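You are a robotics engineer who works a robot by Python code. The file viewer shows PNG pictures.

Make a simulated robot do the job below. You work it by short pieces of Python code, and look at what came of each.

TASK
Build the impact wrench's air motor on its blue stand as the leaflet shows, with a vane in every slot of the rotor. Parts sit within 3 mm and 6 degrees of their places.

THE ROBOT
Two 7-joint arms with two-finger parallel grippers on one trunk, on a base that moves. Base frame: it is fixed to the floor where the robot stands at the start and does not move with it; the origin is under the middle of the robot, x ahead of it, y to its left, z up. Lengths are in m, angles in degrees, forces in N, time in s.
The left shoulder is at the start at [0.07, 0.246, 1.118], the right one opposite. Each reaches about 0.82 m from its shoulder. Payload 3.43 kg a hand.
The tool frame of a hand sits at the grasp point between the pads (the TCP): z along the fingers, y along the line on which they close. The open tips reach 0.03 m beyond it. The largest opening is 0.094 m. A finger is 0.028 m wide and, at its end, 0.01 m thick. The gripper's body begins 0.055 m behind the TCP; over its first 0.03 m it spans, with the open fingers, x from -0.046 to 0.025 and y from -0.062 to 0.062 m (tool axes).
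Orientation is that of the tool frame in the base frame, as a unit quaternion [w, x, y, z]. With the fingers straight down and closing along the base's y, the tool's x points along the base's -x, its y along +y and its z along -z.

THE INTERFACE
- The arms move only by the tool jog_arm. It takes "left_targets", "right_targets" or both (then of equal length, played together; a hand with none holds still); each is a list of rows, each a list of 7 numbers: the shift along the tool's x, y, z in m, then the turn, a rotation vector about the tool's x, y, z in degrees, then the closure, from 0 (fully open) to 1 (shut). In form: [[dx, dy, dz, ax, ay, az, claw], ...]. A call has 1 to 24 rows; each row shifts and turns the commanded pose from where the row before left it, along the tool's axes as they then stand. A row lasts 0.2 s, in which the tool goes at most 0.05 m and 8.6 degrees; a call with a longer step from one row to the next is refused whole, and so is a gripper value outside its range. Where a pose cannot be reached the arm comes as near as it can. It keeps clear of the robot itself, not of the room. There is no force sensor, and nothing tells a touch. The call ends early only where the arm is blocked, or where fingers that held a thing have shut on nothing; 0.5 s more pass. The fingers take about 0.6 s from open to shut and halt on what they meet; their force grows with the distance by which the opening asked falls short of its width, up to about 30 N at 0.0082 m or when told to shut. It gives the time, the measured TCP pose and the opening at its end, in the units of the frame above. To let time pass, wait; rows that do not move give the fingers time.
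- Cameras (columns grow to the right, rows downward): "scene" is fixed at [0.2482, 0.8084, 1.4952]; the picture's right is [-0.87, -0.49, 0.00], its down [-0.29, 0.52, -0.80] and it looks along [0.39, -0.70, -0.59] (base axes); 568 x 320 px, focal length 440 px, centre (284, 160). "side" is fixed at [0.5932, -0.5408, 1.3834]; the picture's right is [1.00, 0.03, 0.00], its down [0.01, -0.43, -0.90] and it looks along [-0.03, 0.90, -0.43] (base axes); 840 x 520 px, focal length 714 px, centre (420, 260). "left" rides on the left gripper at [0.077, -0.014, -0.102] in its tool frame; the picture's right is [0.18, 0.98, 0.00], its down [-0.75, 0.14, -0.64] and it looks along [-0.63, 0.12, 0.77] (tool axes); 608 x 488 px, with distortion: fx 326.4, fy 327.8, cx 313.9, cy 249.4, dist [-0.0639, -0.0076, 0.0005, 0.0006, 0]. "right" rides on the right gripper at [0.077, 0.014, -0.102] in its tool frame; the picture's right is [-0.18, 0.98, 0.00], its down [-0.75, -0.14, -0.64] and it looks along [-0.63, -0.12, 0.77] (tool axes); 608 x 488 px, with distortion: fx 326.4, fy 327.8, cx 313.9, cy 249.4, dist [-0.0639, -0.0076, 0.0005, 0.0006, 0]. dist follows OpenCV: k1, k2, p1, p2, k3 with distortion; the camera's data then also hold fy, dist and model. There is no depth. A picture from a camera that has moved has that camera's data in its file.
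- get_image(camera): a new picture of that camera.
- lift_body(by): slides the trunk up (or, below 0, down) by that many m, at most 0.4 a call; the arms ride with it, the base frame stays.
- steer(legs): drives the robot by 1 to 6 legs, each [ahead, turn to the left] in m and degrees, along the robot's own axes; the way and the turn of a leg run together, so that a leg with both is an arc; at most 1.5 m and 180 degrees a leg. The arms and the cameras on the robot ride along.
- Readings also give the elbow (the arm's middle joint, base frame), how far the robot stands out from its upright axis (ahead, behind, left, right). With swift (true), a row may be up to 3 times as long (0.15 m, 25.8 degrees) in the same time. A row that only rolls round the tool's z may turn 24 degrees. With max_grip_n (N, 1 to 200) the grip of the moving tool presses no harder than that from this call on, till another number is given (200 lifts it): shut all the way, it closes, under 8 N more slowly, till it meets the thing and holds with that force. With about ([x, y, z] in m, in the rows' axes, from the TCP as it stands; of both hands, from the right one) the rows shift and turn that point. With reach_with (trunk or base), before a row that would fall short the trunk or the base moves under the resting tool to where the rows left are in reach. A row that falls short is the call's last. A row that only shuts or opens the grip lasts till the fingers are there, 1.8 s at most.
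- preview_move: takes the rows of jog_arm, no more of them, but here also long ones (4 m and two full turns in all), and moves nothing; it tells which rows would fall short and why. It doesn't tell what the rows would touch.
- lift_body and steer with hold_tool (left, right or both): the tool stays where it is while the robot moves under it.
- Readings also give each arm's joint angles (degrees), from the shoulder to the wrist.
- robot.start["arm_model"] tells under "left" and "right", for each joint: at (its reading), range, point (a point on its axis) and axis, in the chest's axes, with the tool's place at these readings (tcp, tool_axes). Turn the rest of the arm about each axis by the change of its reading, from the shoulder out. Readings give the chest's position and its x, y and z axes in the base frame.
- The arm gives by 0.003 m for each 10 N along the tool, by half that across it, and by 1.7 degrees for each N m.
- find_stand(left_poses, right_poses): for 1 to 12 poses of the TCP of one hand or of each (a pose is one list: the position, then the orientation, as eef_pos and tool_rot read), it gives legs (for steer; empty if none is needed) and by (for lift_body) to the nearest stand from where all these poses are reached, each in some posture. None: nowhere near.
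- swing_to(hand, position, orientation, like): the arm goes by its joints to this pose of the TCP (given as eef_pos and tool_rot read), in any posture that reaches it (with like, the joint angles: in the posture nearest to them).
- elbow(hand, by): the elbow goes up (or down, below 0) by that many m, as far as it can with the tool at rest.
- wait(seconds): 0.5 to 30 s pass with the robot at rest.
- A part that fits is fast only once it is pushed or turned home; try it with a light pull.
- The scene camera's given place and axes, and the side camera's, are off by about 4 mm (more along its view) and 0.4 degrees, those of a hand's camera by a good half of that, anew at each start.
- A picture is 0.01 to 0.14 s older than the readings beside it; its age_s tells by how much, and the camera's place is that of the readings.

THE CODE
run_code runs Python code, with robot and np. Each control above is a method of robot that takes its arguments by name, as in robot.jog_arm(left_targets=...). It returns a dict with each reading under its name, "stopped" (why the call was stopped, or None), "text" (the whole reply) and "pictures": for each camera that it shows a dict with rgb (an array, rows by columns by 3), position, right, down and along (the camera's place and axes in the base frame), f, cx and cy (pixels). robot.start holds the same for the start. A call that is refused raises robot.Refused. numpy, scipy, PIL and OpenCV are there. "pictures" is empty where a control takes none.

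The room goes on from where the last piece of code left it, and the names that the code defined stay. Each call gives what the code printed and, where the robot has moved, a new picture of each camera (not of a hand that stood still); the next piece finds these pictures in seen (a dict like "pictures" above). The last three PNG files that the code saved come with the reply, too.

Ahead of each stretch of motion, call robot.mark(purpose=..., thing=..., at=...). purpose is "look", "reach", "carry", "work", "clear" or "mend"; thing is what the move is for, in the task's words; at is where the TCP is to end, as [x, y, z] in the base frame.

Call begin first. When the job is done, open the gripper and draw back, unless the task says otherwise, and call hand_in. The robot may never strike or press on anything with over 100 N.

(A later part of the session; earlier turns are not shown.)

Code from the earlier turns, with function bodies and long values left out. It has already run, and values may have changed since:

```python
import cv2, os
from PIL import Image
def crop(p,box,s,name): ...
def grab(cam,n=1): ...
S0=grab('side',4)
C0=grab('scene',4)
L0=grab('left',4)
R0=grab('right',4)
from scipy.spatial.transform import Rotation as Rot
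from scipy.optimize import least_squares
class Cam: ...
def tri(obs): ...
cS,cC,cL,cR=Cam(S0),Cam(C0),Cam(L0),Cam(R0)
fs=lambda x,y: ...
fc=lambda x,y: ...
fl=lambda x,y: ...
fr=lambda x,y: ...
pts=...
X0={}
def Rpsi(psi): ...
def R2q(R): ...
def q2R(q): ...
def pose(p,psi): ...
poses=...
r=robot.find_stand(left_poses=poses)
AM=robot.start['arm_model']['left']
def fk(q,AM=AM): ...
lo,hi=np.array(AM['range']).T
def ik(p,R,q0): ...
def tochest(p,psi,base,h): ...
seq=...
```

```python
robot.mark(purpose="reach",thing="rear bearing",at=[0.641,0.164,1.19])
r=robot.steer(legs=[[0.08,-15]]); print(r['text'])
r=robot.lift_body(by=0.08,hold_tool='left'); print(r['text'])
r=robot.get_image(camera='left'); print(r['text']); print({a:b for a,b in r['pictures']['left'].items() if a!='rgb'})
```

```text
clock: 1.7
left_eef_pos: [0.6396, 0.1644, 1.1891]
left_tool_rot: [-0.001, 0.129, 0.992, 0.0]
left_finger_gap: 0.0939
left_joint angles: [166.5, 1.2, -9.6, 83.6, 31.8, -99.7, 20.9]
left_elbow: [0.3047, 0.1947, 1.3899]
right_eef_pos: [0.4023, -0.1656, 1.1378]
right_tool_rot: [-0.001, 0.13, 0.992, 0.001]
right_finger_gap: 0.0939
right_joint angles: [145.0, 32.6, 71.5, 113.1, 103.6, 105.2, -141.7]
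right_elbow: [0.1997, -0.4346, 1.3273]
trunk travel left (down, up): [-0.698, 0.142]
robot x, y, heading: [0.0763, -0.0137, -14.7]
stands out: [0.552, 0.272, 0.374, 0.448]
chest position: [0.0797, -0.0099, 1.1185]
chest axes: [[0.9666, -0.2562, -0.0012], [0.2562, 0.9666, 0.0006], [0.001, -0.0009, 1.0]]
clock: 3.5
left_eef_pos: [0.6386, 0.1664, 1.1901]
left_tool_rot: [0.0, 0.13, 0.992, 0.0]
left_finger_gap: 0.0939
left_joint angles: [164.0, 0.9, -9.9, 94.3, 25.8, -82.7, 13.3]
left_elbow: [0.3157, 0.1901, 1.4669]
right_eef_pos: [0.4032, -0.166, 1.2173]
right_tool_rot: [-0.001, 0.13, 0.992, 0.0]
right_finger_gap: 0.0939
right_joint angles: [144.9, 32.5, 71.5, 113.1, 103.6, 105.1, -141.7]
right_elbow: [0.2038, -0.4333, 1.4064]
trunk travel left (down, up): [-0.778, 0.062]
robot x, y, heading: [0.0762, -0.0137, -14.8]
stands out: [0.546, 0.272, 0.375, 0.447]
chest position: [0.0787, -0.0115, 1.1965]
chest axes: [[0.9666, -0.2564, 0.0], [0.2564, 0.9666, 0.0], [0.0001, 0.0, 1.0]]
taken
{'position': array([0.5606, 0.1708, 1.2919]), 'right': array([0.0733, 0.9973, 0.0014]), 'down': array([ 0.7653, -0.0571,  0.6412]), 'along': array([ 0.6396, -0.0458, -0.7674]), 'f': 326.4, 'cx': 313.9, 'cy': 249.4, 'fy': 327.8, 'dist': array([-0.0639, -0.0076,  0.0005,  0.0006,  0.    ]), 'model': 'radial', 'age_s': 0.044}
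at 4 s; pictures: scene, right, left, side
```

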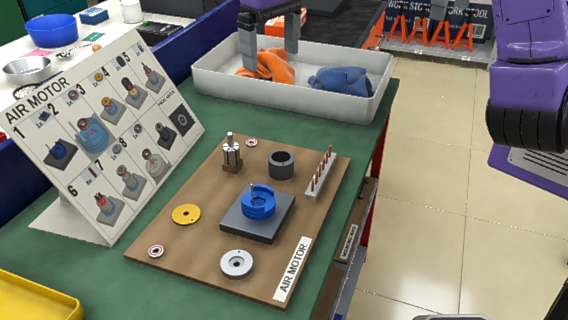

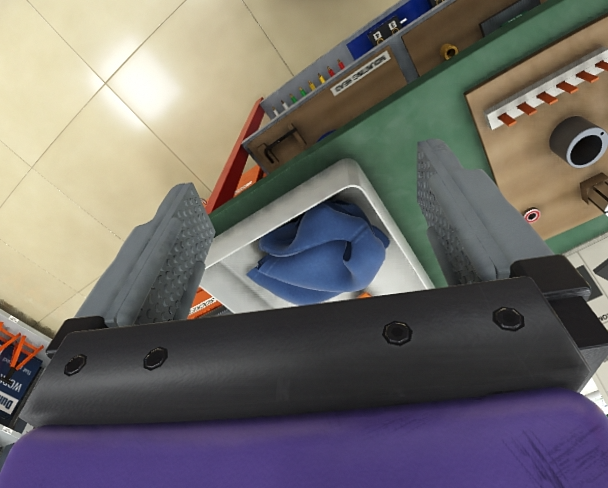

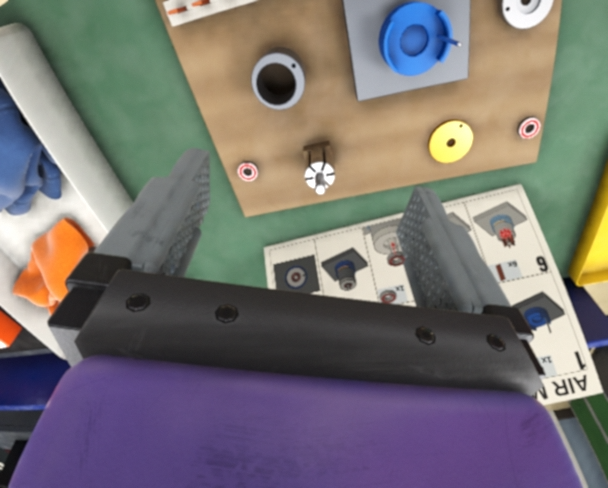

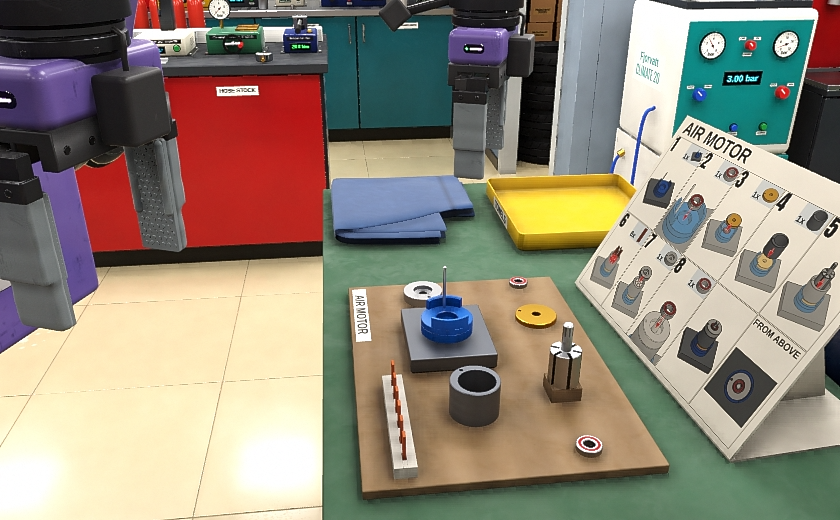

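```python
print({k:v for k,v in r.items() if k not in('pictures','text')})
LOG=[]
def snap(tag,r=None,n=3):
    ps=[robot.get_image(camera='left')['pictures']['left'] for i in range(n)]
    p=dict(ps[-1]); p['f32']=np.mean([q['rgb'].astype(np.float32) for q in ps],0); p['rgb']=p['f32'].round().astype(np.uint8)
    e={'tag':tag,'L':p,'r':None if r is None else {k:v for k,v in r.items() if k!='pictures'}}
    e['S']=robot.get_image(camera='side')['pictures']['side']; e['C']=robot.get_image(camera='scene')['pictures']['scene']
    LOG.append(e); return e
LOG.append({'tag':'start','L':L0,'r':robot.start,'S':S0,'C':C0})
snap('drive',{'left_eef_pos':[0.6386,0.1664,1.1901],'left_tool_rot':[0.0,0.13,0.992,0.0],'left_finger_gap':0.0939})
def mount():
    Rs=[];ts=[]
    for e in LOG:
        if e['r'] is None: continue
        c=Cam(e['L']); Rt=q2R(e['r']['left_tool_rot'])
        Rs.append(c.R.T@Rt); ts.append(c.R.T@(np.array(e['r']['left_eef_pos'])-c.t))
    return Rot.from_matrix(np.array(Rs)).mean().as_matrix(),np.mean(ts,0),np.array(ts)
def toolpose(e=None):
    e=e or LOG[-1]; c=Cam(e['L']); Rm,tm,_=mount(); return c.t+c.R@tm, c.R@Rm
def psi_of(R): return np.degrees(np.arctan2(R[1,0],R[0,0]))%360
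GRIP=[0.0]
def clos(gap): return float(np.clip(1-gap/0.094,0,1))
def rows_from(poses,p0,R0):
    rows=[]
    for p,R,g in poses:
        rows.append([float(v) for v in list(R0.T@(p-p0))+list(Rot.from_matrix(R0.T@R).as_rotvec(degrees=True))+[g]]); p0,R0=p,R
    return rows
def path(ctrl,psi,g=None,n=None,step=0.04,rot_span=(0,1),g_span=(0,1),dpsi=None,Rend=None):
    # Bezier from the present pose through control points
    p0,R0=toolpose(); P=np.array([p0]+[np.array(c,float) for c in ctrl])
    from scipy.special import comb
    u=np.linspace(0,1,400); k=len(P)-1
    B=sum(comb(k,i)*(u**i*(1-u)**(k-i))[:,None]*P[i] for i in range(k+1))
    s=np.r_[0,np.cumsum(np.linalg.norm(np.diff(B,axis=0),axis=1))]
    ps0=psi_of(R0)
    if dpsi is None: dpsi=(psi-ps0+180)%360-180
    R1=Rpsi(psi) if Rend is None else Rend
    t0=Rot.from_matrix(R0@Rpsi(ps0).T).as_rotvec(); t1=Rot.from_matrix(R1@Rpsi(ps0+dpsi).T).as_rotvec()
    g0=GRIP[0]; g=g0 if g is None else g
    for m in range(n or 1,25):
        t=np.arange(1,m+1)/m; w=0.5*t+0.5*(3*t**2-2*t**3)
        poses=[]
        for wi in w:
            p=np.array([np.interp(wi*s[-1],s,B[:,j]) for j in range(3)])
            wr=np.clip((wi-rot_span[0])/(rot_span[1]-rot_span[0]),0,1); wg=np.clip((wi-g_span[0])/(g_span[1]-g_span[0]),0,1)
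            poses.append((p,Rot.from_rotvec(t0*(1-wr)+t1*wr).as_matrix()@Rpsi(ps0+dpsi*wr),g0+(g-g0)*wg))
        rows=rows_from(poses,p0,R0); A=np.array(rows)
        if np.linalg.norm(A[:,:3],axis=1).max()<=step and np.linalg.norm(A[:,3:6],axis=1).max()<=8.5: return rows
    raise Exception('too long')
def run(rows,tag,**kw):
    r=robot.jog_arm(left_targets=rows,**kw); GRIP[0]=rows[-1][6]
    e=snap(tag,r); p,R=toolpose()
    print(len(LOG)-1,tag,'rows',len(rows),'stopped',r['stopped'],'t',r['clock'],'read',r['left_eef_pos'],'est',p,'psi %.2f'%psi_of(R),'tilt',np.degrees(R[:2,2]).round(2),'gap',r['left_finger_gap'],'q',r['left_joint angles'],'chest',r['chest position'])
    return r
robot.mark(purpose="reach",thing="rear bearing",at=[0.756,0.063,0.975])
rows=path([[0.745,0.07,1.10],[0.756,0.063,0.975]],130,clos(0.05))
print(robot.preview_move(left_targets=rows)['text'])
r=run(rows,'above brgB')
print(r['text'])
print(mount())
```

```text
{'stopped': None, 'taken': ''}
every row is in reach
2 above brgB rows 9 stopped None t 5.9 read [0.7562, 0.0607, 0.9731] est [0.7559 0.0623 0.9737] psi 129.80 tilt [-0.17 -0.03] gap 0.0499 q [119.2, 1.4, 2.8, 60.8, 15.3, -68.8, -14.3] chest [0.0789, -0.0117, 1.1963]
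clock: 5.9
left_eef_pos: [0.7562, 0.0607, 0.9731]
left_tool_rot: [-0.001, 0.423, 0.906, -0.001]
left_finger_gap: 0.0499
left_joint angles: [119.2, 1.4, 2.8, 60.8, 15.3, -68.8, -14.3]
left_elbow: [0.4701, 0.1502, 1.3157]
right_eef_pos: [0.4026, -0.1651, 1.2183]
right_tool_rot: [-0.001, 0.13, 0.991, 0.0]
right_finger_gap: 0.0939
right_joint angles: [145.0, 32.5, 71.6, 113.0, 103.6, 105.3, -141.8]
right_elbow: [0.2038, -0.4333, 1.4064]
left joints allow a turn about the tool's z of: [190.0, -200.0]
trunk travel left (down, up): [-0.778, 0.062]
robot x, y, heading: [0.0762, -0.0137, -14.8]
stands out: [0.691, 0.272, 0.309, 0.447]
chest position: [0.0789, -0.0117, 1.1963]
chest axes: [[0.9666, -0.2564, -0.0003], [0.2564, 0.9666, 0.0001], [0.0003, -0.0002, 1.0]]
(array([[ 0.1841,  0.9829, -0.001 ],
       [-0.7534,  0.1405, -0.6424],
       [-0.6312,  0.119 ,  0.7664]]), array([ 0.0013, -0.0057,  0.1288]), array([[ 0.0024, -0.0066,  0.1282],
       [ 0.0012, -0.0053,  0.1282],
       [ 0.0002, -0.0051,  0.1301]]))
at 6 s; pictures: scene, left, side
```

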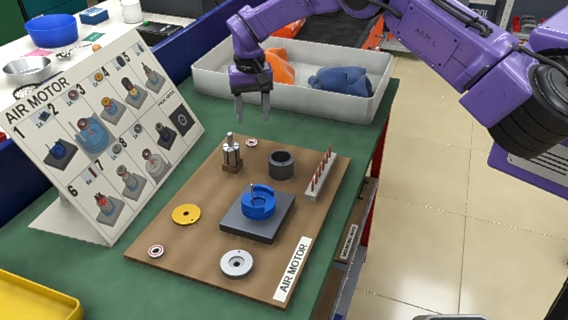

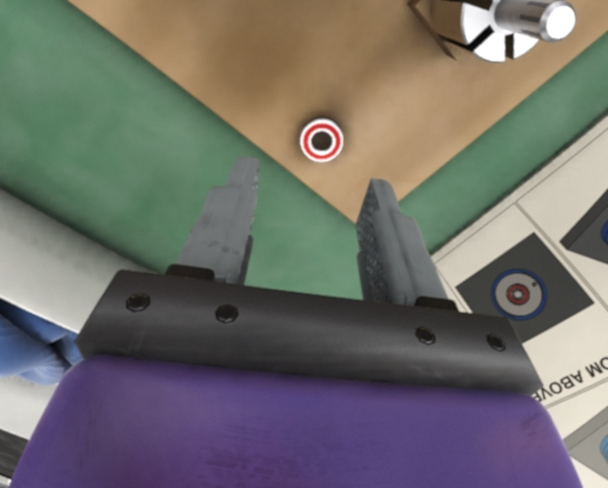

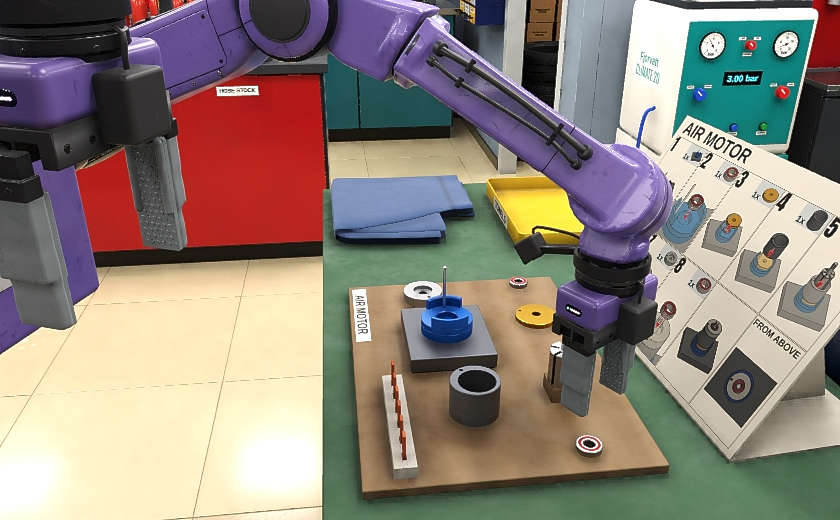

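```python
from scipy.ndimage import map_coordinates, gaussian_filter1d
CAL={'L':np.zeros(6),'S':np.zeros(6),'C':np.zeros(6)}
def cam(e,k,cal=None):
    cal=CAL[k] if cal is None else cal
    if '_c'+k not in e: e['_c'+k]=Cam(e[k])
    c=e['_c'+k]; return Cam(e[k],c.R@Rot.from_rotvec(cal[:3]).as_matrix(),c.t+c.R@cal[3:])
def samp(im,uv,order=1):
    return np.stack([map_coordinates(im[...,j],[uv[...,1]-0.5,uv[...,0]-0.5],order=order,mode='nearest') for j in range(im.shape[2])],-1)
def img(p): return p['f32'] if 'f32' in p else p['rgb'].astype(np.float32)
def circ(c,r,a):
    a=np.radians(a); return np.array(c)+r*np.stack([np.cos(a),np.sin(a),0*a],-1)
def edges(c,X,Xn,w=2.5,col=None,thr=4):
    # X points on curve, Xn points a bit outward; col: colour weights that rise outward
    u=c.proj(X); t=np.gradient(u,axis=0); n=np.stack([t[:,1],-t[:,0]],1); n/=np.linalg.norm(n,axis=1)[:,None]
    n*=np.sign(((c.proj(Xn)-u)*n).sum(1))[:,None]
    s=np.arange(-w-2,w+2.01,0.1); P=samp(img(c.p),u[:,None]+s[None,:,None]*n[:,None])
    G=gaussian_filter1d(P,6,axis=1,order=1)*10
    g=np.linalg.norm(G,axis=2) if col is None else G@(np.array(col)/np.linalg.norm(col))
    m=np.abs(s)<=w; g=g[:,m]; s=s[m]; i=g.argmax(1); ok=(i>0)&(i<len(s)-1)&(g.max(1)>thr)
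    return (u+s[i][:,None]*n)[ok]
def fitcirc(c,cen,r,w=2.5,col=None,arcs=((0,360),),it=3,fixr=False,thr=4):
    cen=np.array(cen,float)
    for k in range(it):
        E=np.vstack([edges(c,circ(cen,r,np.arange(a,b,4.)),circ(cen,r+1e-3,np.arange(a,b,4.)),w if k==0 else min(w,1.5),col,thr) for a,b in arcs])
        Q=c.atz(E,cen[2])[:,:2]
        f=lambda x:(np.linalg.norm(Q-x[:2],axis=1)-(r if fixr else x[2]))*1000
        s=least_squares(f,np.r_[cen[:2],r],loss='cauchy',f_scale=0.3*np.linalg.norm(c.t-cen)/c.fx*1000,x_scale=1e-3)
        cen[:2]=s.x[:2]; r=r if fixr else s.x[2]
    return cen,r,np.median(np.abs(s.fun)),E
def show(c,cen,half,s,curves=(),pts=(),name=None):
    u=c.proj(cen) if len(cen)==3 else np.array(cen); x0,y0=int(u[0]-half),int(u[1]-half)
    im=cv2.copyMakeBorder(c.p['rgb'],400,400,400,400,cv2.BORDER_CONSTANT)[y0+400:y0+400+2*half,x0+400:x0+400+2*half]
    im=cv2.resize(im,None,fx=s,fy=s,interpolation=cv2.INTER_CUBIC)
    for X in curves:
        cv2.polylines(im,[np.round((c.proj(X)-[x0,y0])*s*16-8).astype(np.int32)],False,(0,255,0),1,cv2.LINE_AA,4)
    for E in pts:
        for q in E: cv2.circle(im,tuple(int(v) for v in np.round((q-[x0,y0])*s-.5)),1,(255,0,255),-1)
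    if name: Image.fromarray(im).save(name)
    return im
def ortho(c,cen,half,n=500):
    # top view, x to the right, y up
    g=(np.arange(n)+.5)/n*2*half-half; X=np.stack(np.broadcast_arrays(cen[0]+g[None],cen[1]-g[:,None],cen[2]),-1)
    return np.clip(samp(img(c.p),c.proj(X),3),0,255).astype(np.uint8)
def save(ims,name,cols=None):
    cols=cols or len(ims); h=max(i.shape[0] for i in ims); w=max(i.shape[1] for i in ims); rows=-(-len(ims)//cols)
    o=np.zeros((rows*h,cols*w,3),np.uint8)
    for k,i in enumerate(ims): o[k//cols*h:k//cols*h+i.shape[0],k%cols*w:k%cols*w+i.shape[1]]=i
    Image.fromarray(o).save(name)
crop(LOG[1]['L'],(150,0,570,230),4,'a.png')
crop(LOG[2]['L'],(170,0,608,340),3.5,'b.png')
crop(LOG[2]['S'],(500,220,680,480),5,'c.png')
```

```text
at 6 s; pictures: a.png, b.png, c.png
```

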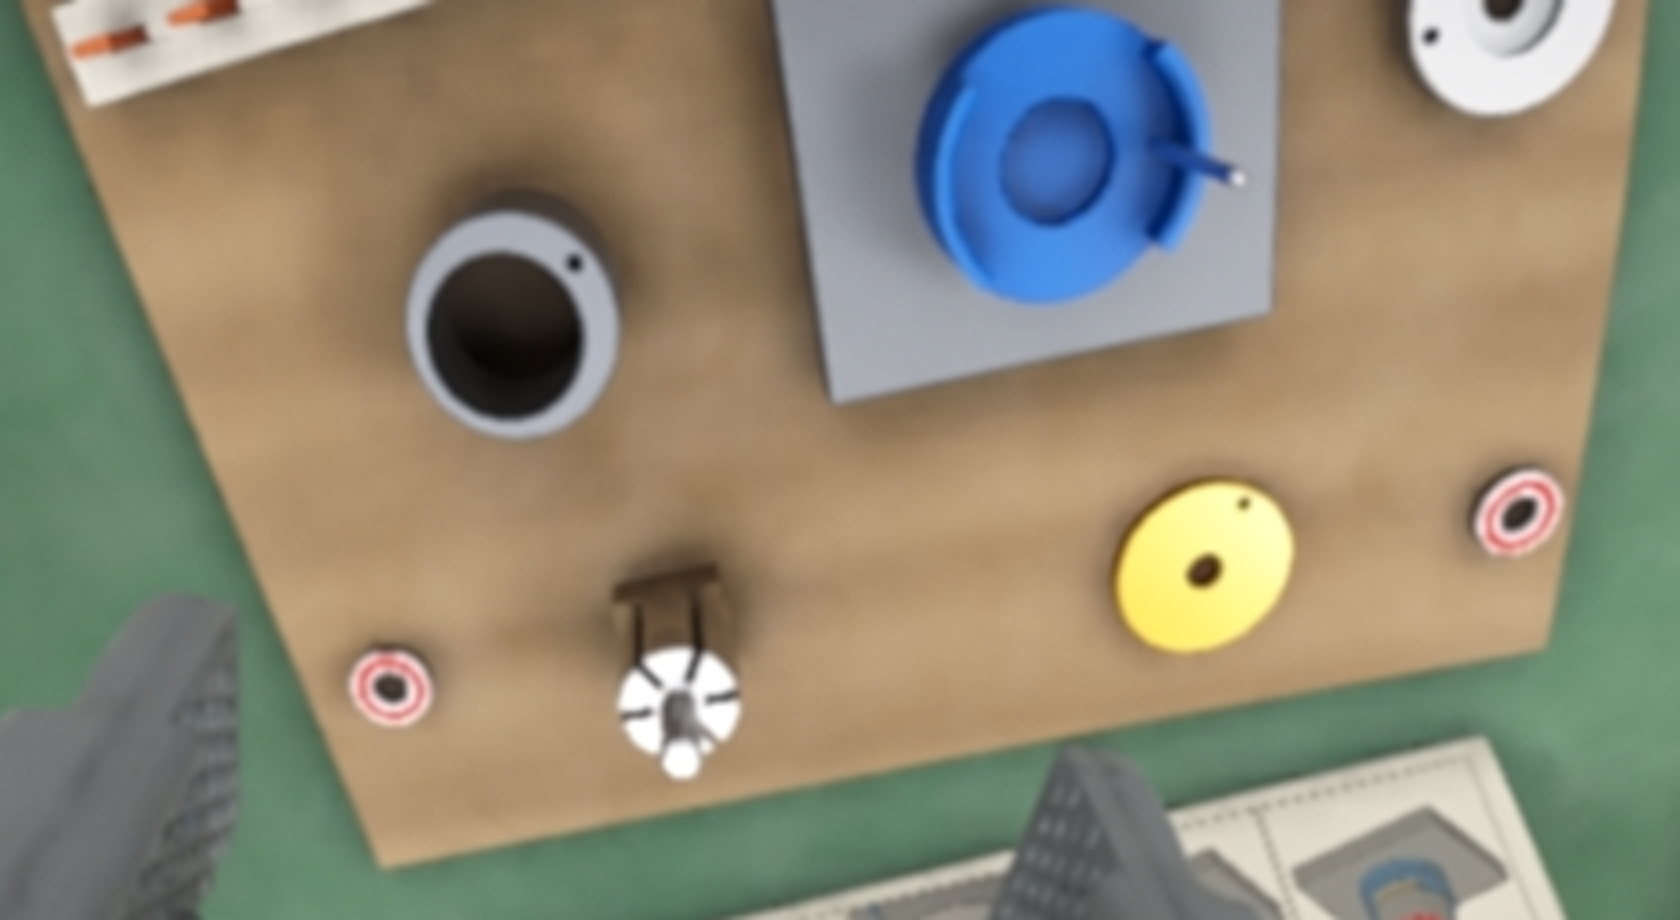

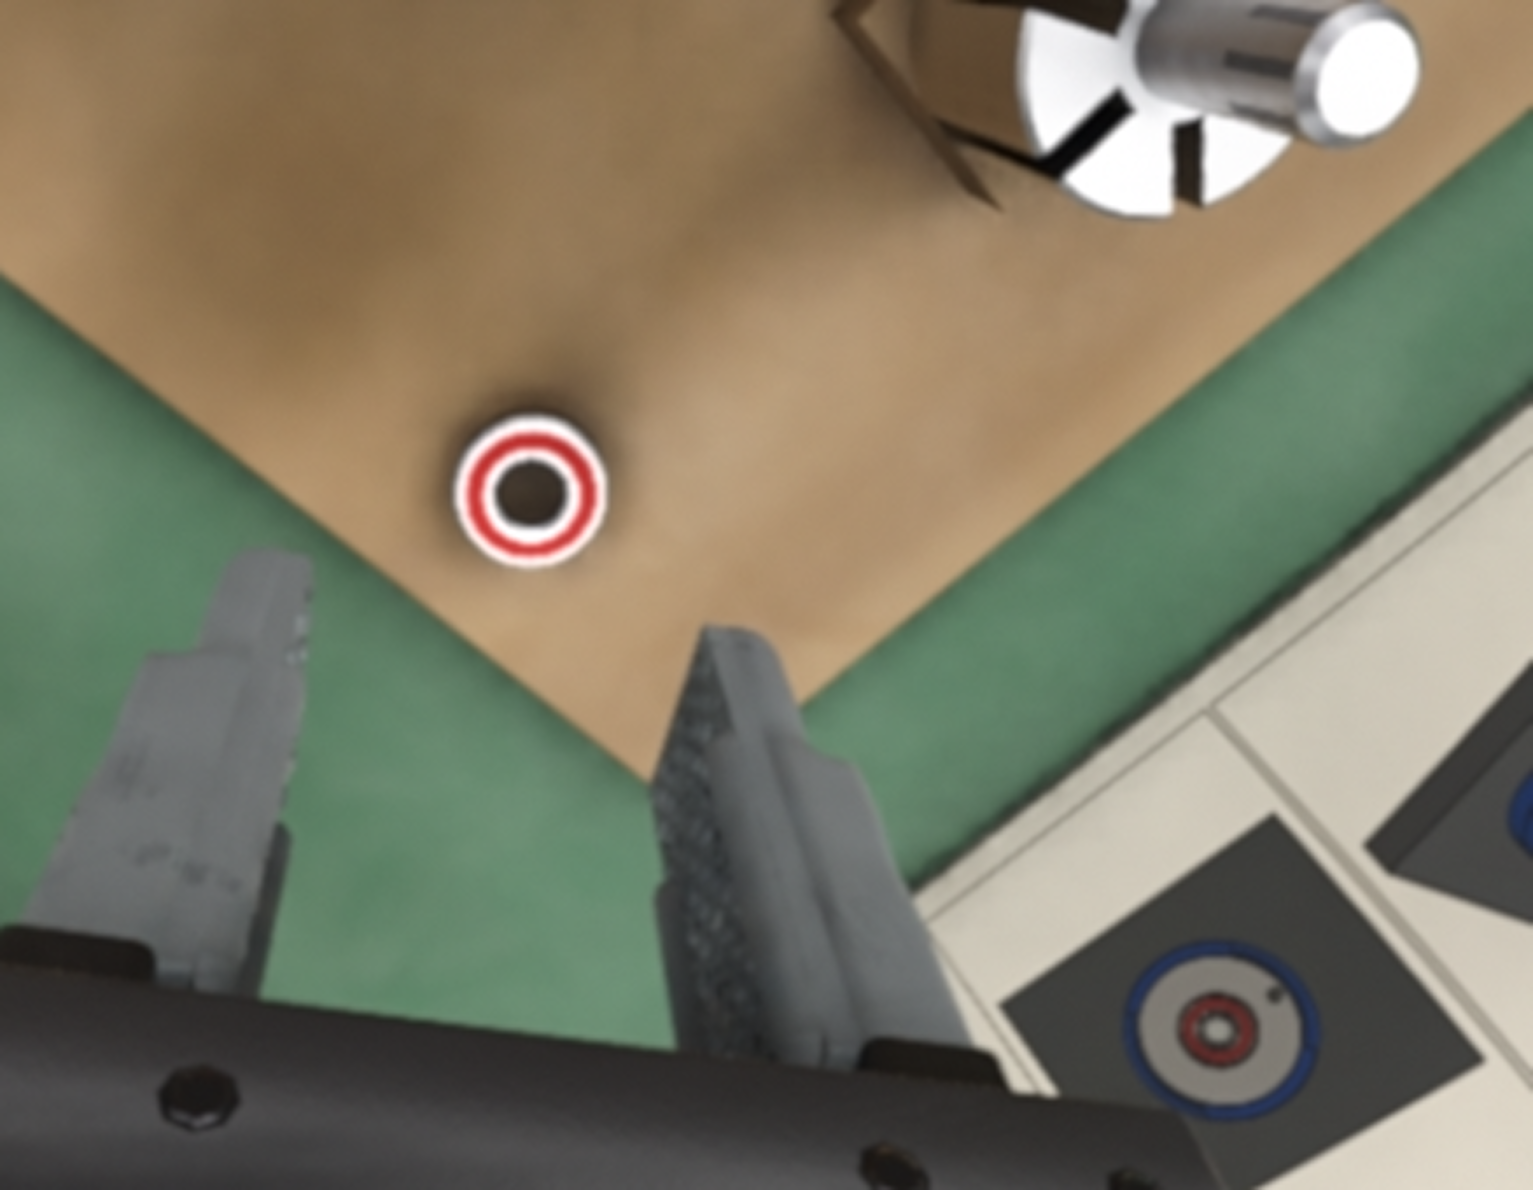

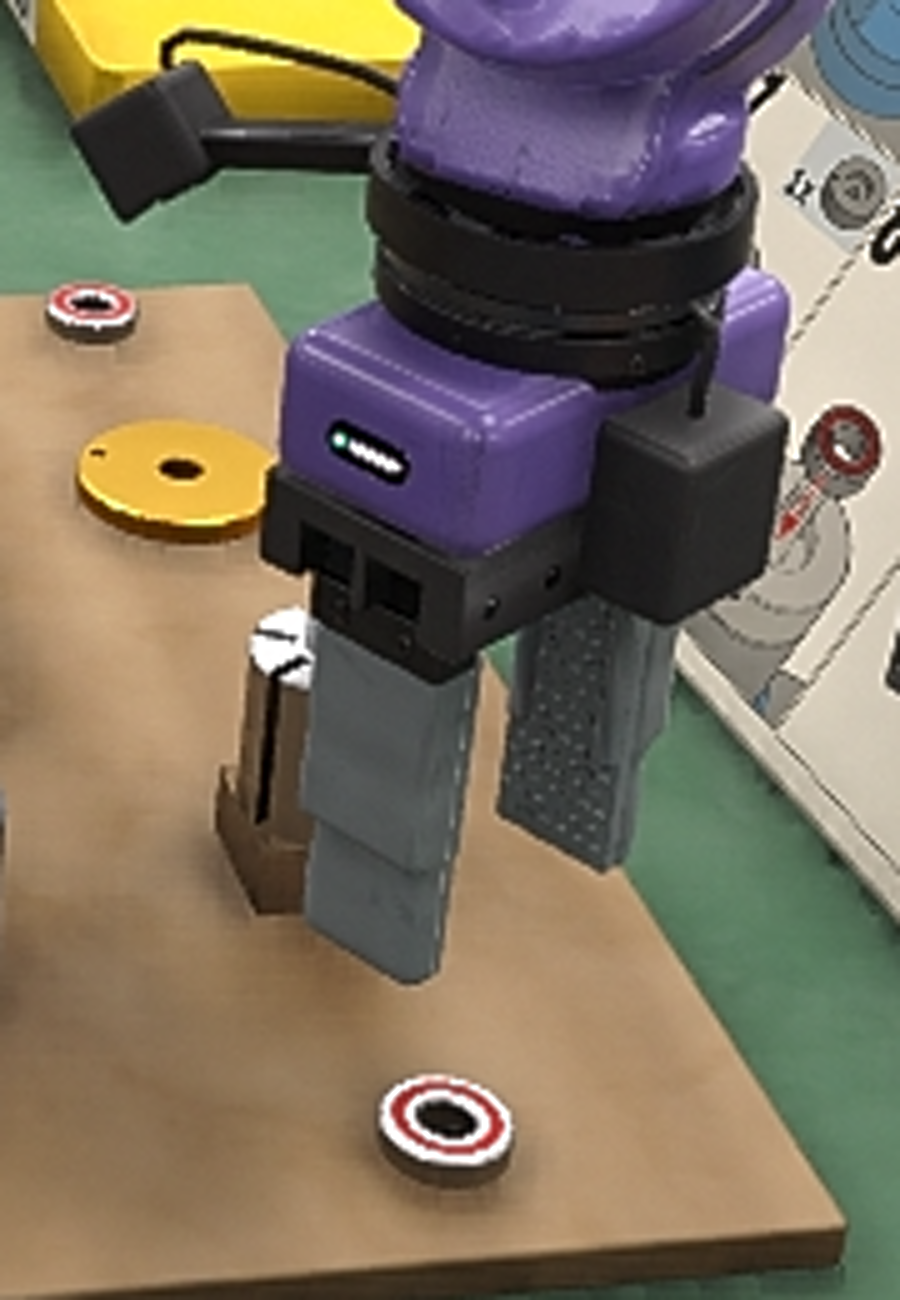

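```python
OBS={}  # (name,log index,cam)->(uv,sigma)
for k,o in pts.items():
    for c,uv in o:
        if c is cR: continue
        OBS[(k,0,'S' if c is cS else 'C' if c is cC else 'L')]=(uv,0.5)
f1=lambda x,y:np.array([150+x/4,y/4]); f2=lambda x,y:np.array([170+x/3.5,y/3.5])
for k,uv in {'b_fr':(383,869),'b_fl':(1546,648),'p_fr':(833,404),'p_fl':(1270,311),'pin':(1238,178),'gold':(1204,569),'goldh':(1244,503),'brgA':(1519,513),'brgB':(391,687),'whiteh':(1430,35),'cylh':(574,263),'cyl':(513,328),'rotortip':(681,760),'pocket':(1057,162),'v6':(93,48)}.items(): OBS[(k,1,'L')]=(f1(*uv),0.5)
for k,uv in {'brgB':(531,494),'rotortip':(1366,76)}.items(): OBS[(k,2,'L')]=(f2(*uv),0.5)
PT=dict(X0); DP={}
def BA(sig_t=0.0001,sig_r=0.02,verbose=True,thr=0.7):
    names=sorted({k[0] for k in OBS}); views=sorted({k[1] for k in OBS if k[2]=='L'})
    groups={}
    for k,v in OBS.items(): groups.setdefault((k[1] if k[2]=='L' else 0,k[2]),[]).append((names.index(k[0]),v[0],v[1],k))
    x0=np.r_[CAL['L'],CAL['S'],CAL['C'],np.zeros(6*len(views)),np.ravel([PT[n] for n in names])]
    nv=len(views)
    def f(x,det=False):
        cal={'L':x[:6],'S':x[6:12],'C':x[12:18]}; D=x[18:18+6*nv].reshape(-1,6); X=x[18+6*nv:].reshape(-1,3); out=[];dd=[]
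        for (i,k),g in groups.items():
            c=cam(LOG[i],k,cal[k]+(D[views.index(i)] if k=='L' else 0))
            rr=c.proj(X[[a[0] for a in g]])-np.array([a[1] for a in g]); z=(rr/np.array([a[2] for a in g])[:,None]).ravel()
            out.append(np.sign(z)*np.sqrt(8*(np.sqrt(1+z*z/4)-1))); dd+=list(zip([a[3] for a in g],rr))
        out+=[x[:3]/np.radians(.25),x[3:6]/.0025,x[6:9]/np.radians(.4),x[9:12]/.005,x[12:15]/np.radians(.4),x[15:18]/.005,(D[:,:3]/np.radians(sig_r)).ravel(),(D[:,3:]/sig_t).ravel()]
        return dd if det else np.concatenate(out)
    s=least_squares(f,x0,x_scale=1e-3); x=s.x
    sd=np.sqrt(np.diag(np.linalg.pinv(s.jac.T@s.jac)))
    CAL.update({'L':x[:6],'S':x[6:12],'C':x[12:18]})
    for j,n in enumerate(names): PT[n]=x[18+6*nv+3*j:][:3].copy()
    for j,i in enumerate(views): DP[i]=x[18+6*j:][:6].copy()
    print('cost',s.cost,'n',2*len(OBS)-3*len(names))
    for j,k in enumerate('LSC'): print(k,np.degrees(CAL[k][:3]).round(2),(CAL[k][3:]*1e3).round(2),'+-',np.degrees(sd[6*j:6*j+3]).round(2),(sd[6*j+3:6*j+6]*1e3).round(2))
    if verbose:
        for j,n in enumerate(names): print(n,PT[n],(sd[18+6*nv+3*j:][:3]*1e3).round(2))
    print([(k,rr.round(1).tolist()) for k,rr in f(x,True) if np.abs(rr).max()>thr])
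BA(verbose=False)
# refine by circle fits
FE={'brgA':(0.0118,(0,1,1)),'brgB':(0.0118,(0,1,1)),'gold':(0.0062,(1,1,0)),'goldh':(0.0022,(1,1,0)),'whiteh':(0.0022,(1,1,1)),'cylh':(0.0022,(1,1,1)),'cyl':(0.029,(0,-0.3,-1)),'white':(0.029,(-1,-1,-1))}
ims=[]
for (n,i,k),(uv,sg) in list(OBS.items()):
    if n in FE:
        c=cam(LOG[i],k); cen,rr,res,E=fitcirc(c,c.atz(uv,PT[n][2]),FE[n][0],w=1.5,col=FE[n][1])
        u=c.proj(cen); print(n,i,k,(u-uv).round(2),'r %.2f res %.2f n %d'%(rr*1e3,res,len(E)))
        if np.abs(u-uv).max()<1.2: OBS[(n,i,k)]=(u,0.25)
BA()
```

```text
cost 21.331764972437618 n 87
L [0.   0.13 0.25] [ 1.26  0.96 -2.85] +- [0.14 0.14 0.1 ] [1.34 1.76 1.87]
S [0.07 0.16 0.17] [1.89 2.34 7.12] +- [0.16 0.15 0.18] [2.26 2.97 2.2 ]
C [-0.3  -0.16  0.07] [-1.42 -0.5  10.6 ] +- [0.18 0.17 0.17] [3.   3.17 2.87]
[(('b_fr', 0, 'C'), [-1.2, -0.1])]
gold 0 S [ 0.22 -0.1 ] r 5.79 res 0.16 n 90
gold 0 C [0.09 0.16] r 5.09 res 0.21 n 90
gold 0 L [0.1  0.21] r 5.09 res 0.18 n 90
goldh 0 S [0.15 0.06] r 2.38 res 0.16 n 90
goldh 0 C [ 0.11 -0.12] r 2.50 res 0.21 n 90
goldh 0 L [0.02 0.06] r 2.22 res 0.02 n 90
brgA 0 S [ 0.21 -0.26] r 11.42 res 0.19 n 64
brgA 0 C [-0.03 -0.04] r 11.31 res 0.18 n 63
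brgA 0 L [0.25 0.65] r 11.18 res 0.15 n 49
brgB 0 S [0.18 0.1 ] r 11.45 res 0.14 n 90
brgB 0 C [ 2.02 -3.07] r 20.28 res 1.03 n 33
whiteh 0 S [0.01 0.02] r 2.53 res 0.21 n 90
whiteh 0 C [-0.08  0.11] r 2.08 res 0.19 n 90
whiteh 0 L [0.06 0.1 ] r 1.82 res 0.14 n 90
white 0 S [0.29 0.36] r 29.20 res 0.53 n 88
white 0 C [-0.04  0.05] r 28.72 res 0.24 n 90
white 0 L [-0.1   0.48] r 28.64 res 0.12 n 90
cylh 0 S [-0.06 -0.12] r 2.15 res 0.14 n 90
cylh 0 C [0.03 0.06] r 2.18 res 0.25 n 59
cylh 0 L [0.07 0.16] r 1.86 res 0.12 n 90
cyl 0 S [-0.07 -0.37] r 28.76 res 0.31 n 90
cyl 0 C [-0.16  0.07] r 26.83 res 0.34 n 59
gold 1 L [0.15 0.59] r 5.44 res 0.01 n 90
goldh 1 L [0.   0.23] r 1.80 res 0.11 n 90
brgA 1 L [0.3  0.67] r 11.41 res 0.13 n 90
brgB 1 L [0.01 0.67] r 11.31 res 0.14 n 88
whiteh 1 L [0.27 0.25] r 1.71 res 0.09 n 90
cylh 1 L [0.19 0.13] r 1.73 res 0.01 n 90
cyl 1 L [-0.06  0.46] r 28.33 res 0.10 n 90
brgB 2 L [0.14 0.77] r 11.37 res 0.05 n 90
cost 24.025394505013864 n 87
L [0.02 0.13 0.23] [ 1.33  0.92 -3.03] +- [0.13 0.13 0.09] [1.16 1.7  1.84]
S [0.1  0.15 0.12] [1.73 2.44 7.2 ] +- [0.14 0.13 0.17] [1.91 2.72 1.95]
C [-0.29 -0.16  0.08] [-1.07 -0.73 11.47] +- [0.17 0.16 0.15] [2.8  3.06 2.59]
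b_fl [0.7736 0.476  0.8747] [1.78 1.82 2.62]
b_fr [0.8368 0.0467 0.8737] [1.44 1.46 2.53]
b_nl [0.4621 0.43   0.875 ] [1.33 1.52 2.52]
b_nr [0.5253 0.0008 0.8729] [0.88 1.11 2.41]
brgA [0.7215 0.4447 0.8833] [1.59 1.64 2.48]
brgB [0.7583 0.0676 0.882 ] [1.15 1.22 2.36]
cyl [0.6397 0.13   0.9169] [1.05 1.17 2.3 ]
cylh [0.6247 0.1481 0.9181] [1.05 1.14 2.28]
gold [0.7359 0.3424 0.8827] [1.46 1.5  2.43]
goldh [0.7137 0.351  0.8831] [1.44 1.49 2.42]
p_fl [0.6532 0.3431 0.8955] [1.39 1.46 2.43]
p_fr [0.6717 0.2179 0.8952] [1.25 1.33 2.41]
p_nl [0.5472 0.3277 0.8956] [1.26 1.38 2.41]
p_nr [0.5655 0.2024 0.8955] [1.12 1.24 2.36]
pin [0.6061 0.296  0.9772] [1.25 1.29 2.29]
pocket [0.6092 0.2724 0.9166] [1.22 1.3  2.36]
rotortip [0.7453 0.167  0.9683] [1.31 1.3  2.33]
v1 [0.5453 0.1639 0.9182] [1.04 1.17 2.32]
v6 [0.5644 0.0363 0.9179] [0.89 1.08 2.33]
white [0.576  0.3993 0.8885] [1.34 1.45 2.39]
whiteh [0.5852 0.3777 0.889 ] [1.32 1.4  2.37]
[(('b_fr', 0, 'C'), [-1.3, -0.0])]
at 6 s; pictures: none, as the robot has not moved
```

```python
def fingers(e,zt=0.03,hw=0.014,gap=None):
    p,R=toolpose(e); g=(gap or e['r']['left_finger_gap'])/2; cs=[]
    for sg in(-1,1):
        cs.append(np.array([[hw,sg*g,0],[hw,sg*g,zt],[-hw,sg*g,zt],[-hw,sg*g,0]])@R.T+p)
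        cs.append(np.array([[hw,sg*g,zt],[hw,sg*(g+.01),zt],[-hw,sg*(g+.01),zt],[-hw,sg*g,zt]])@R.T+p)
    return cs
ims=[]
for i in (0,2):
    e=LOG[i]; c=cam(e,'L'); cs=fingers(e)
    for j in (0,2):
        u=np.round(c.proj(cs[j][1:3].mean(0)))+[0,10]; print(i,j,u-50)
        ims.append(show(c,u,50,7,cs))
save(ims,'a.png',2)
ims=[]
for i,k in ((0,'S'),(1,'S'),(2,'S'),(0,'C'),(1,'C'),(2,'C')):
    e=LOG[i]; c=cam(e,k); cs=fingers(e); ims.append(show(c,np.mean(cs,(0,1)),40,7,cs))
save(ims,'b.png',3)
Rm,tm,_=mount(); print('given mount',-Rm.T@tm,'cal',Rm.T@(CAL['L'][3:]-tm))
```

```text
0 0 [163. 139.]
0 2 [356. 170.]
2 0 [210. 147.]
2 2 [313. 163.]
given mount [ 0.0768 -0.0158 -0.1024] cal [ 0.0783 -0.0147 -0.1053]
at 6 s; pictures: a.png, b.png
```

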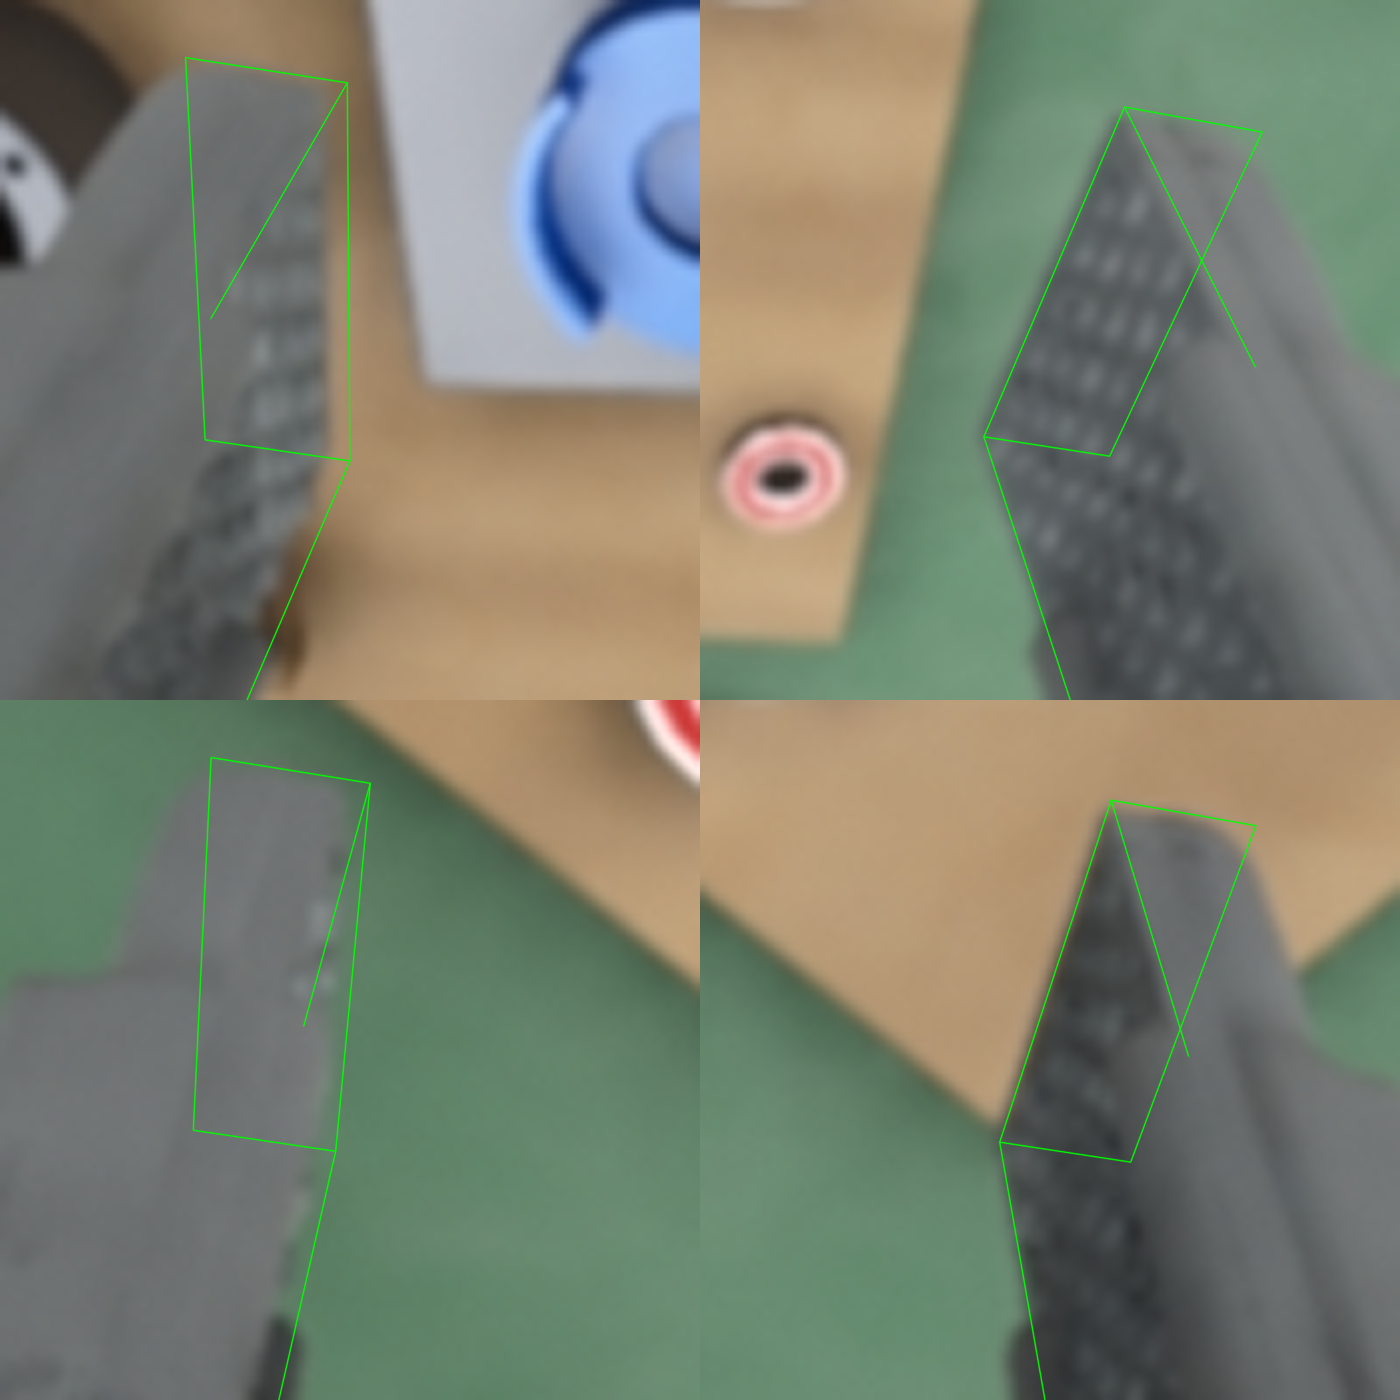

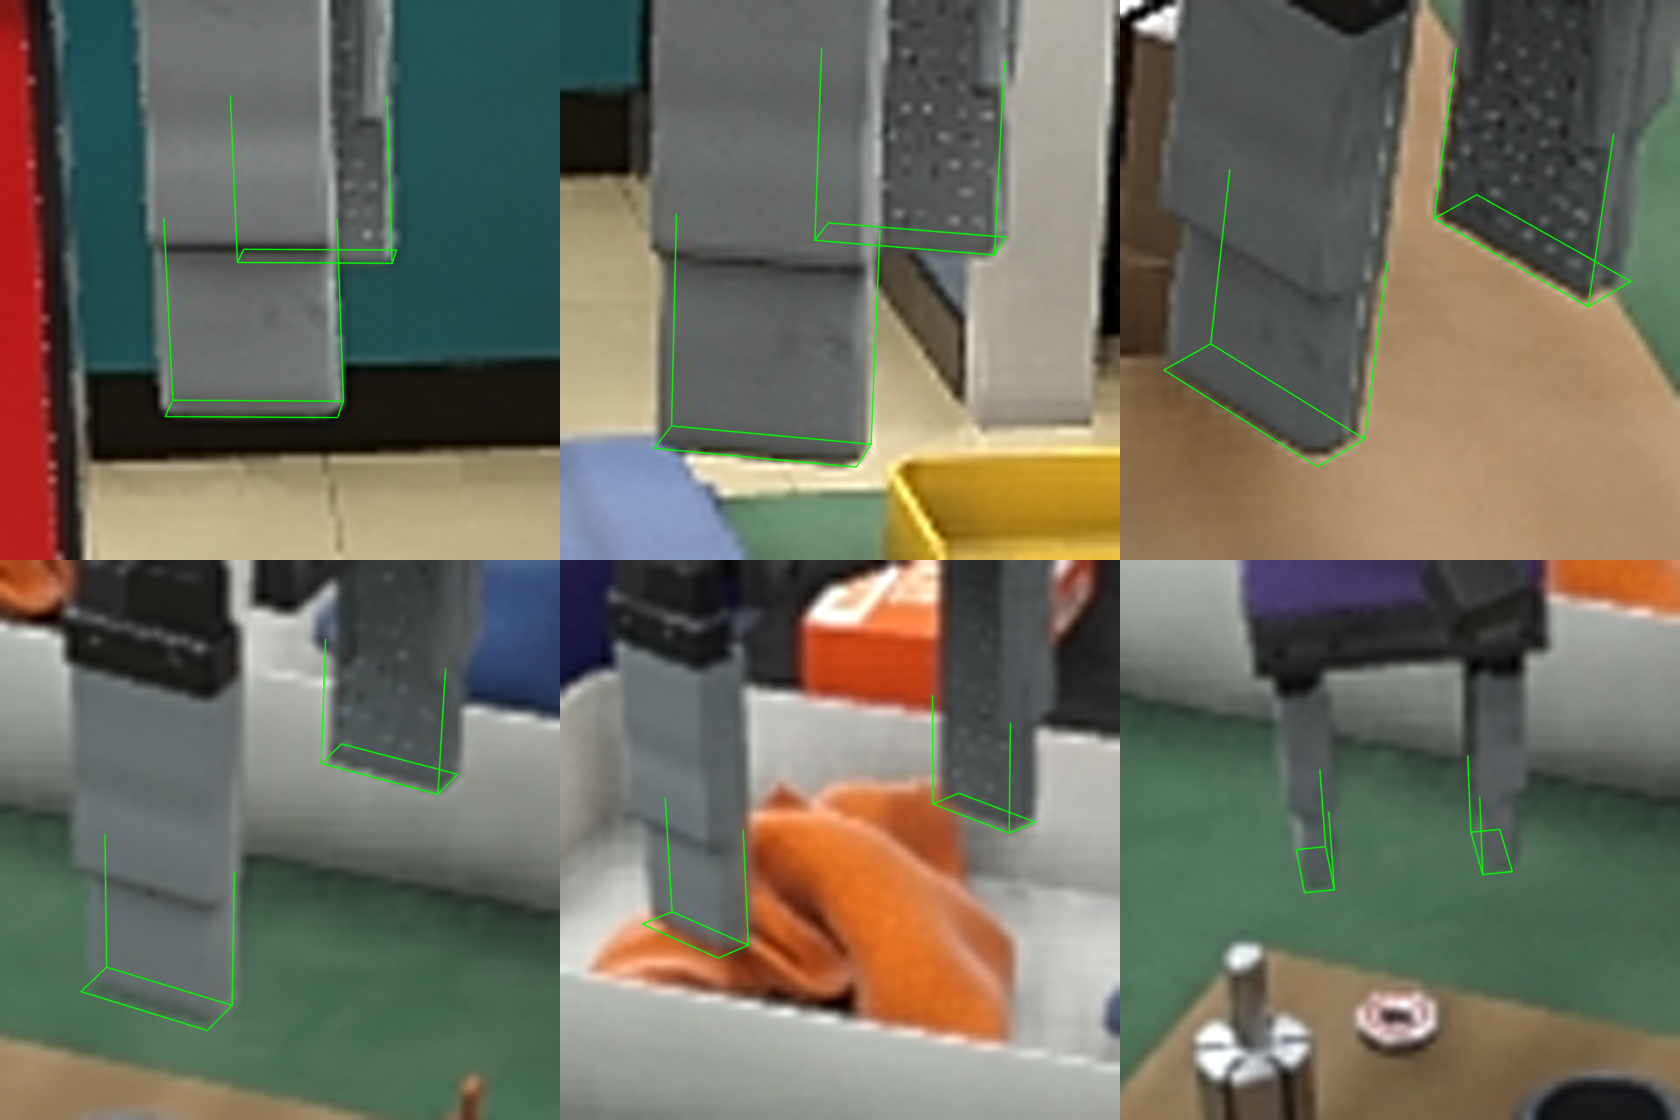

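```python
def padfit(e,xs=(-0.010,0.010)):
    c=cam(e,'L'); p,R=toolpose(e); g=e['r']['left_finger_gap']/2; out=[]
    for sg in(-1,1):
        y=sg*g
        for it in range(2):
            X=np.stack([np.linspace(*xs,40),np.full(40,y),np.full(40,0.03)],1)
            E=edges(c,X@R.T+p,(X+[0,-sg*.001,0])@R.T+p,w=5 if it==0 else 2,thr=2)
            d=c.ray(E)@R; o=(c.t-p)@R; Q=o+d*((0.03-o[2])/d[:,2])[:,None]; y=np.median(Q[:,1])
        out.append((y*1e3,np.degrees(np.polyfit(Q[:,0],Q[:,1],1)[0]),Q[:,1].std()*1e3))
    print(e['tag'],np.round(out,2).tolist(),'mid %.2f'%((out[0][0]+out[1][0])/2),'excess %.2f'%(out[1][0]-out[0][0]-2e3*g))
for i in range(3): padfit(LOG[i])
def intool(e,uv,z=None,y=None):
    c=cam(e,'L'); p,R=toolpose(e); d=c.ray(uv)@R; o=(c.t-p)@R
    k,v=(2,z) if z is not None else (1,y)
    return o+d*((v-o[k])/d[...,k])[...,None]
print(intool(LOG[0],np.array([[356+(1122-700)/7,170+112/7],[356+(980-700)/7,170+435/7],[163+325/7,139+85/7],[163+328/7,139+455/7]]),z=0.03))
print(intool(LOG[2],np.array([[313+(1107-700)/7,163+107/7],[313+(997-700)/7,163+440/7],[210+347/7,147+90/7]]),z=0.03))
# bolts on the body
e=LOG[2]; c=cam(e,'L'); p,R=toolpose(e); crop(e['L'],(100,270,540,380),4,'a.png')
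```

```text
start [[-48.31, -0.16, 0.07], [46.47, -0.01, 0.05]] mid -0.92 excess 0.88
drive [[-48.25, -0.01, 0.13], [46.48, 0.32, 0.14]] mid -0.88 excess 0.82
above brgB [[-26.01, -1.53, 0.22], [24.7, 0.37, 0.05]] mid -0.66 excess 0.81
[[ 0.0136  0.0469  0.03  ]
 [-0.0139  0.0466  0.03  ]
 [ 0.0136 -0.0483  0.03  ]
 [-0.0138 -0.0485  0.03  ]]
[[ 0.0135  0.0248  0.03  ]
 [-0.0138  0.0247  0.03  ]
 [ 0.0133 -0.0264  0.03  ]]
at 6 s; pictures: a.png
```

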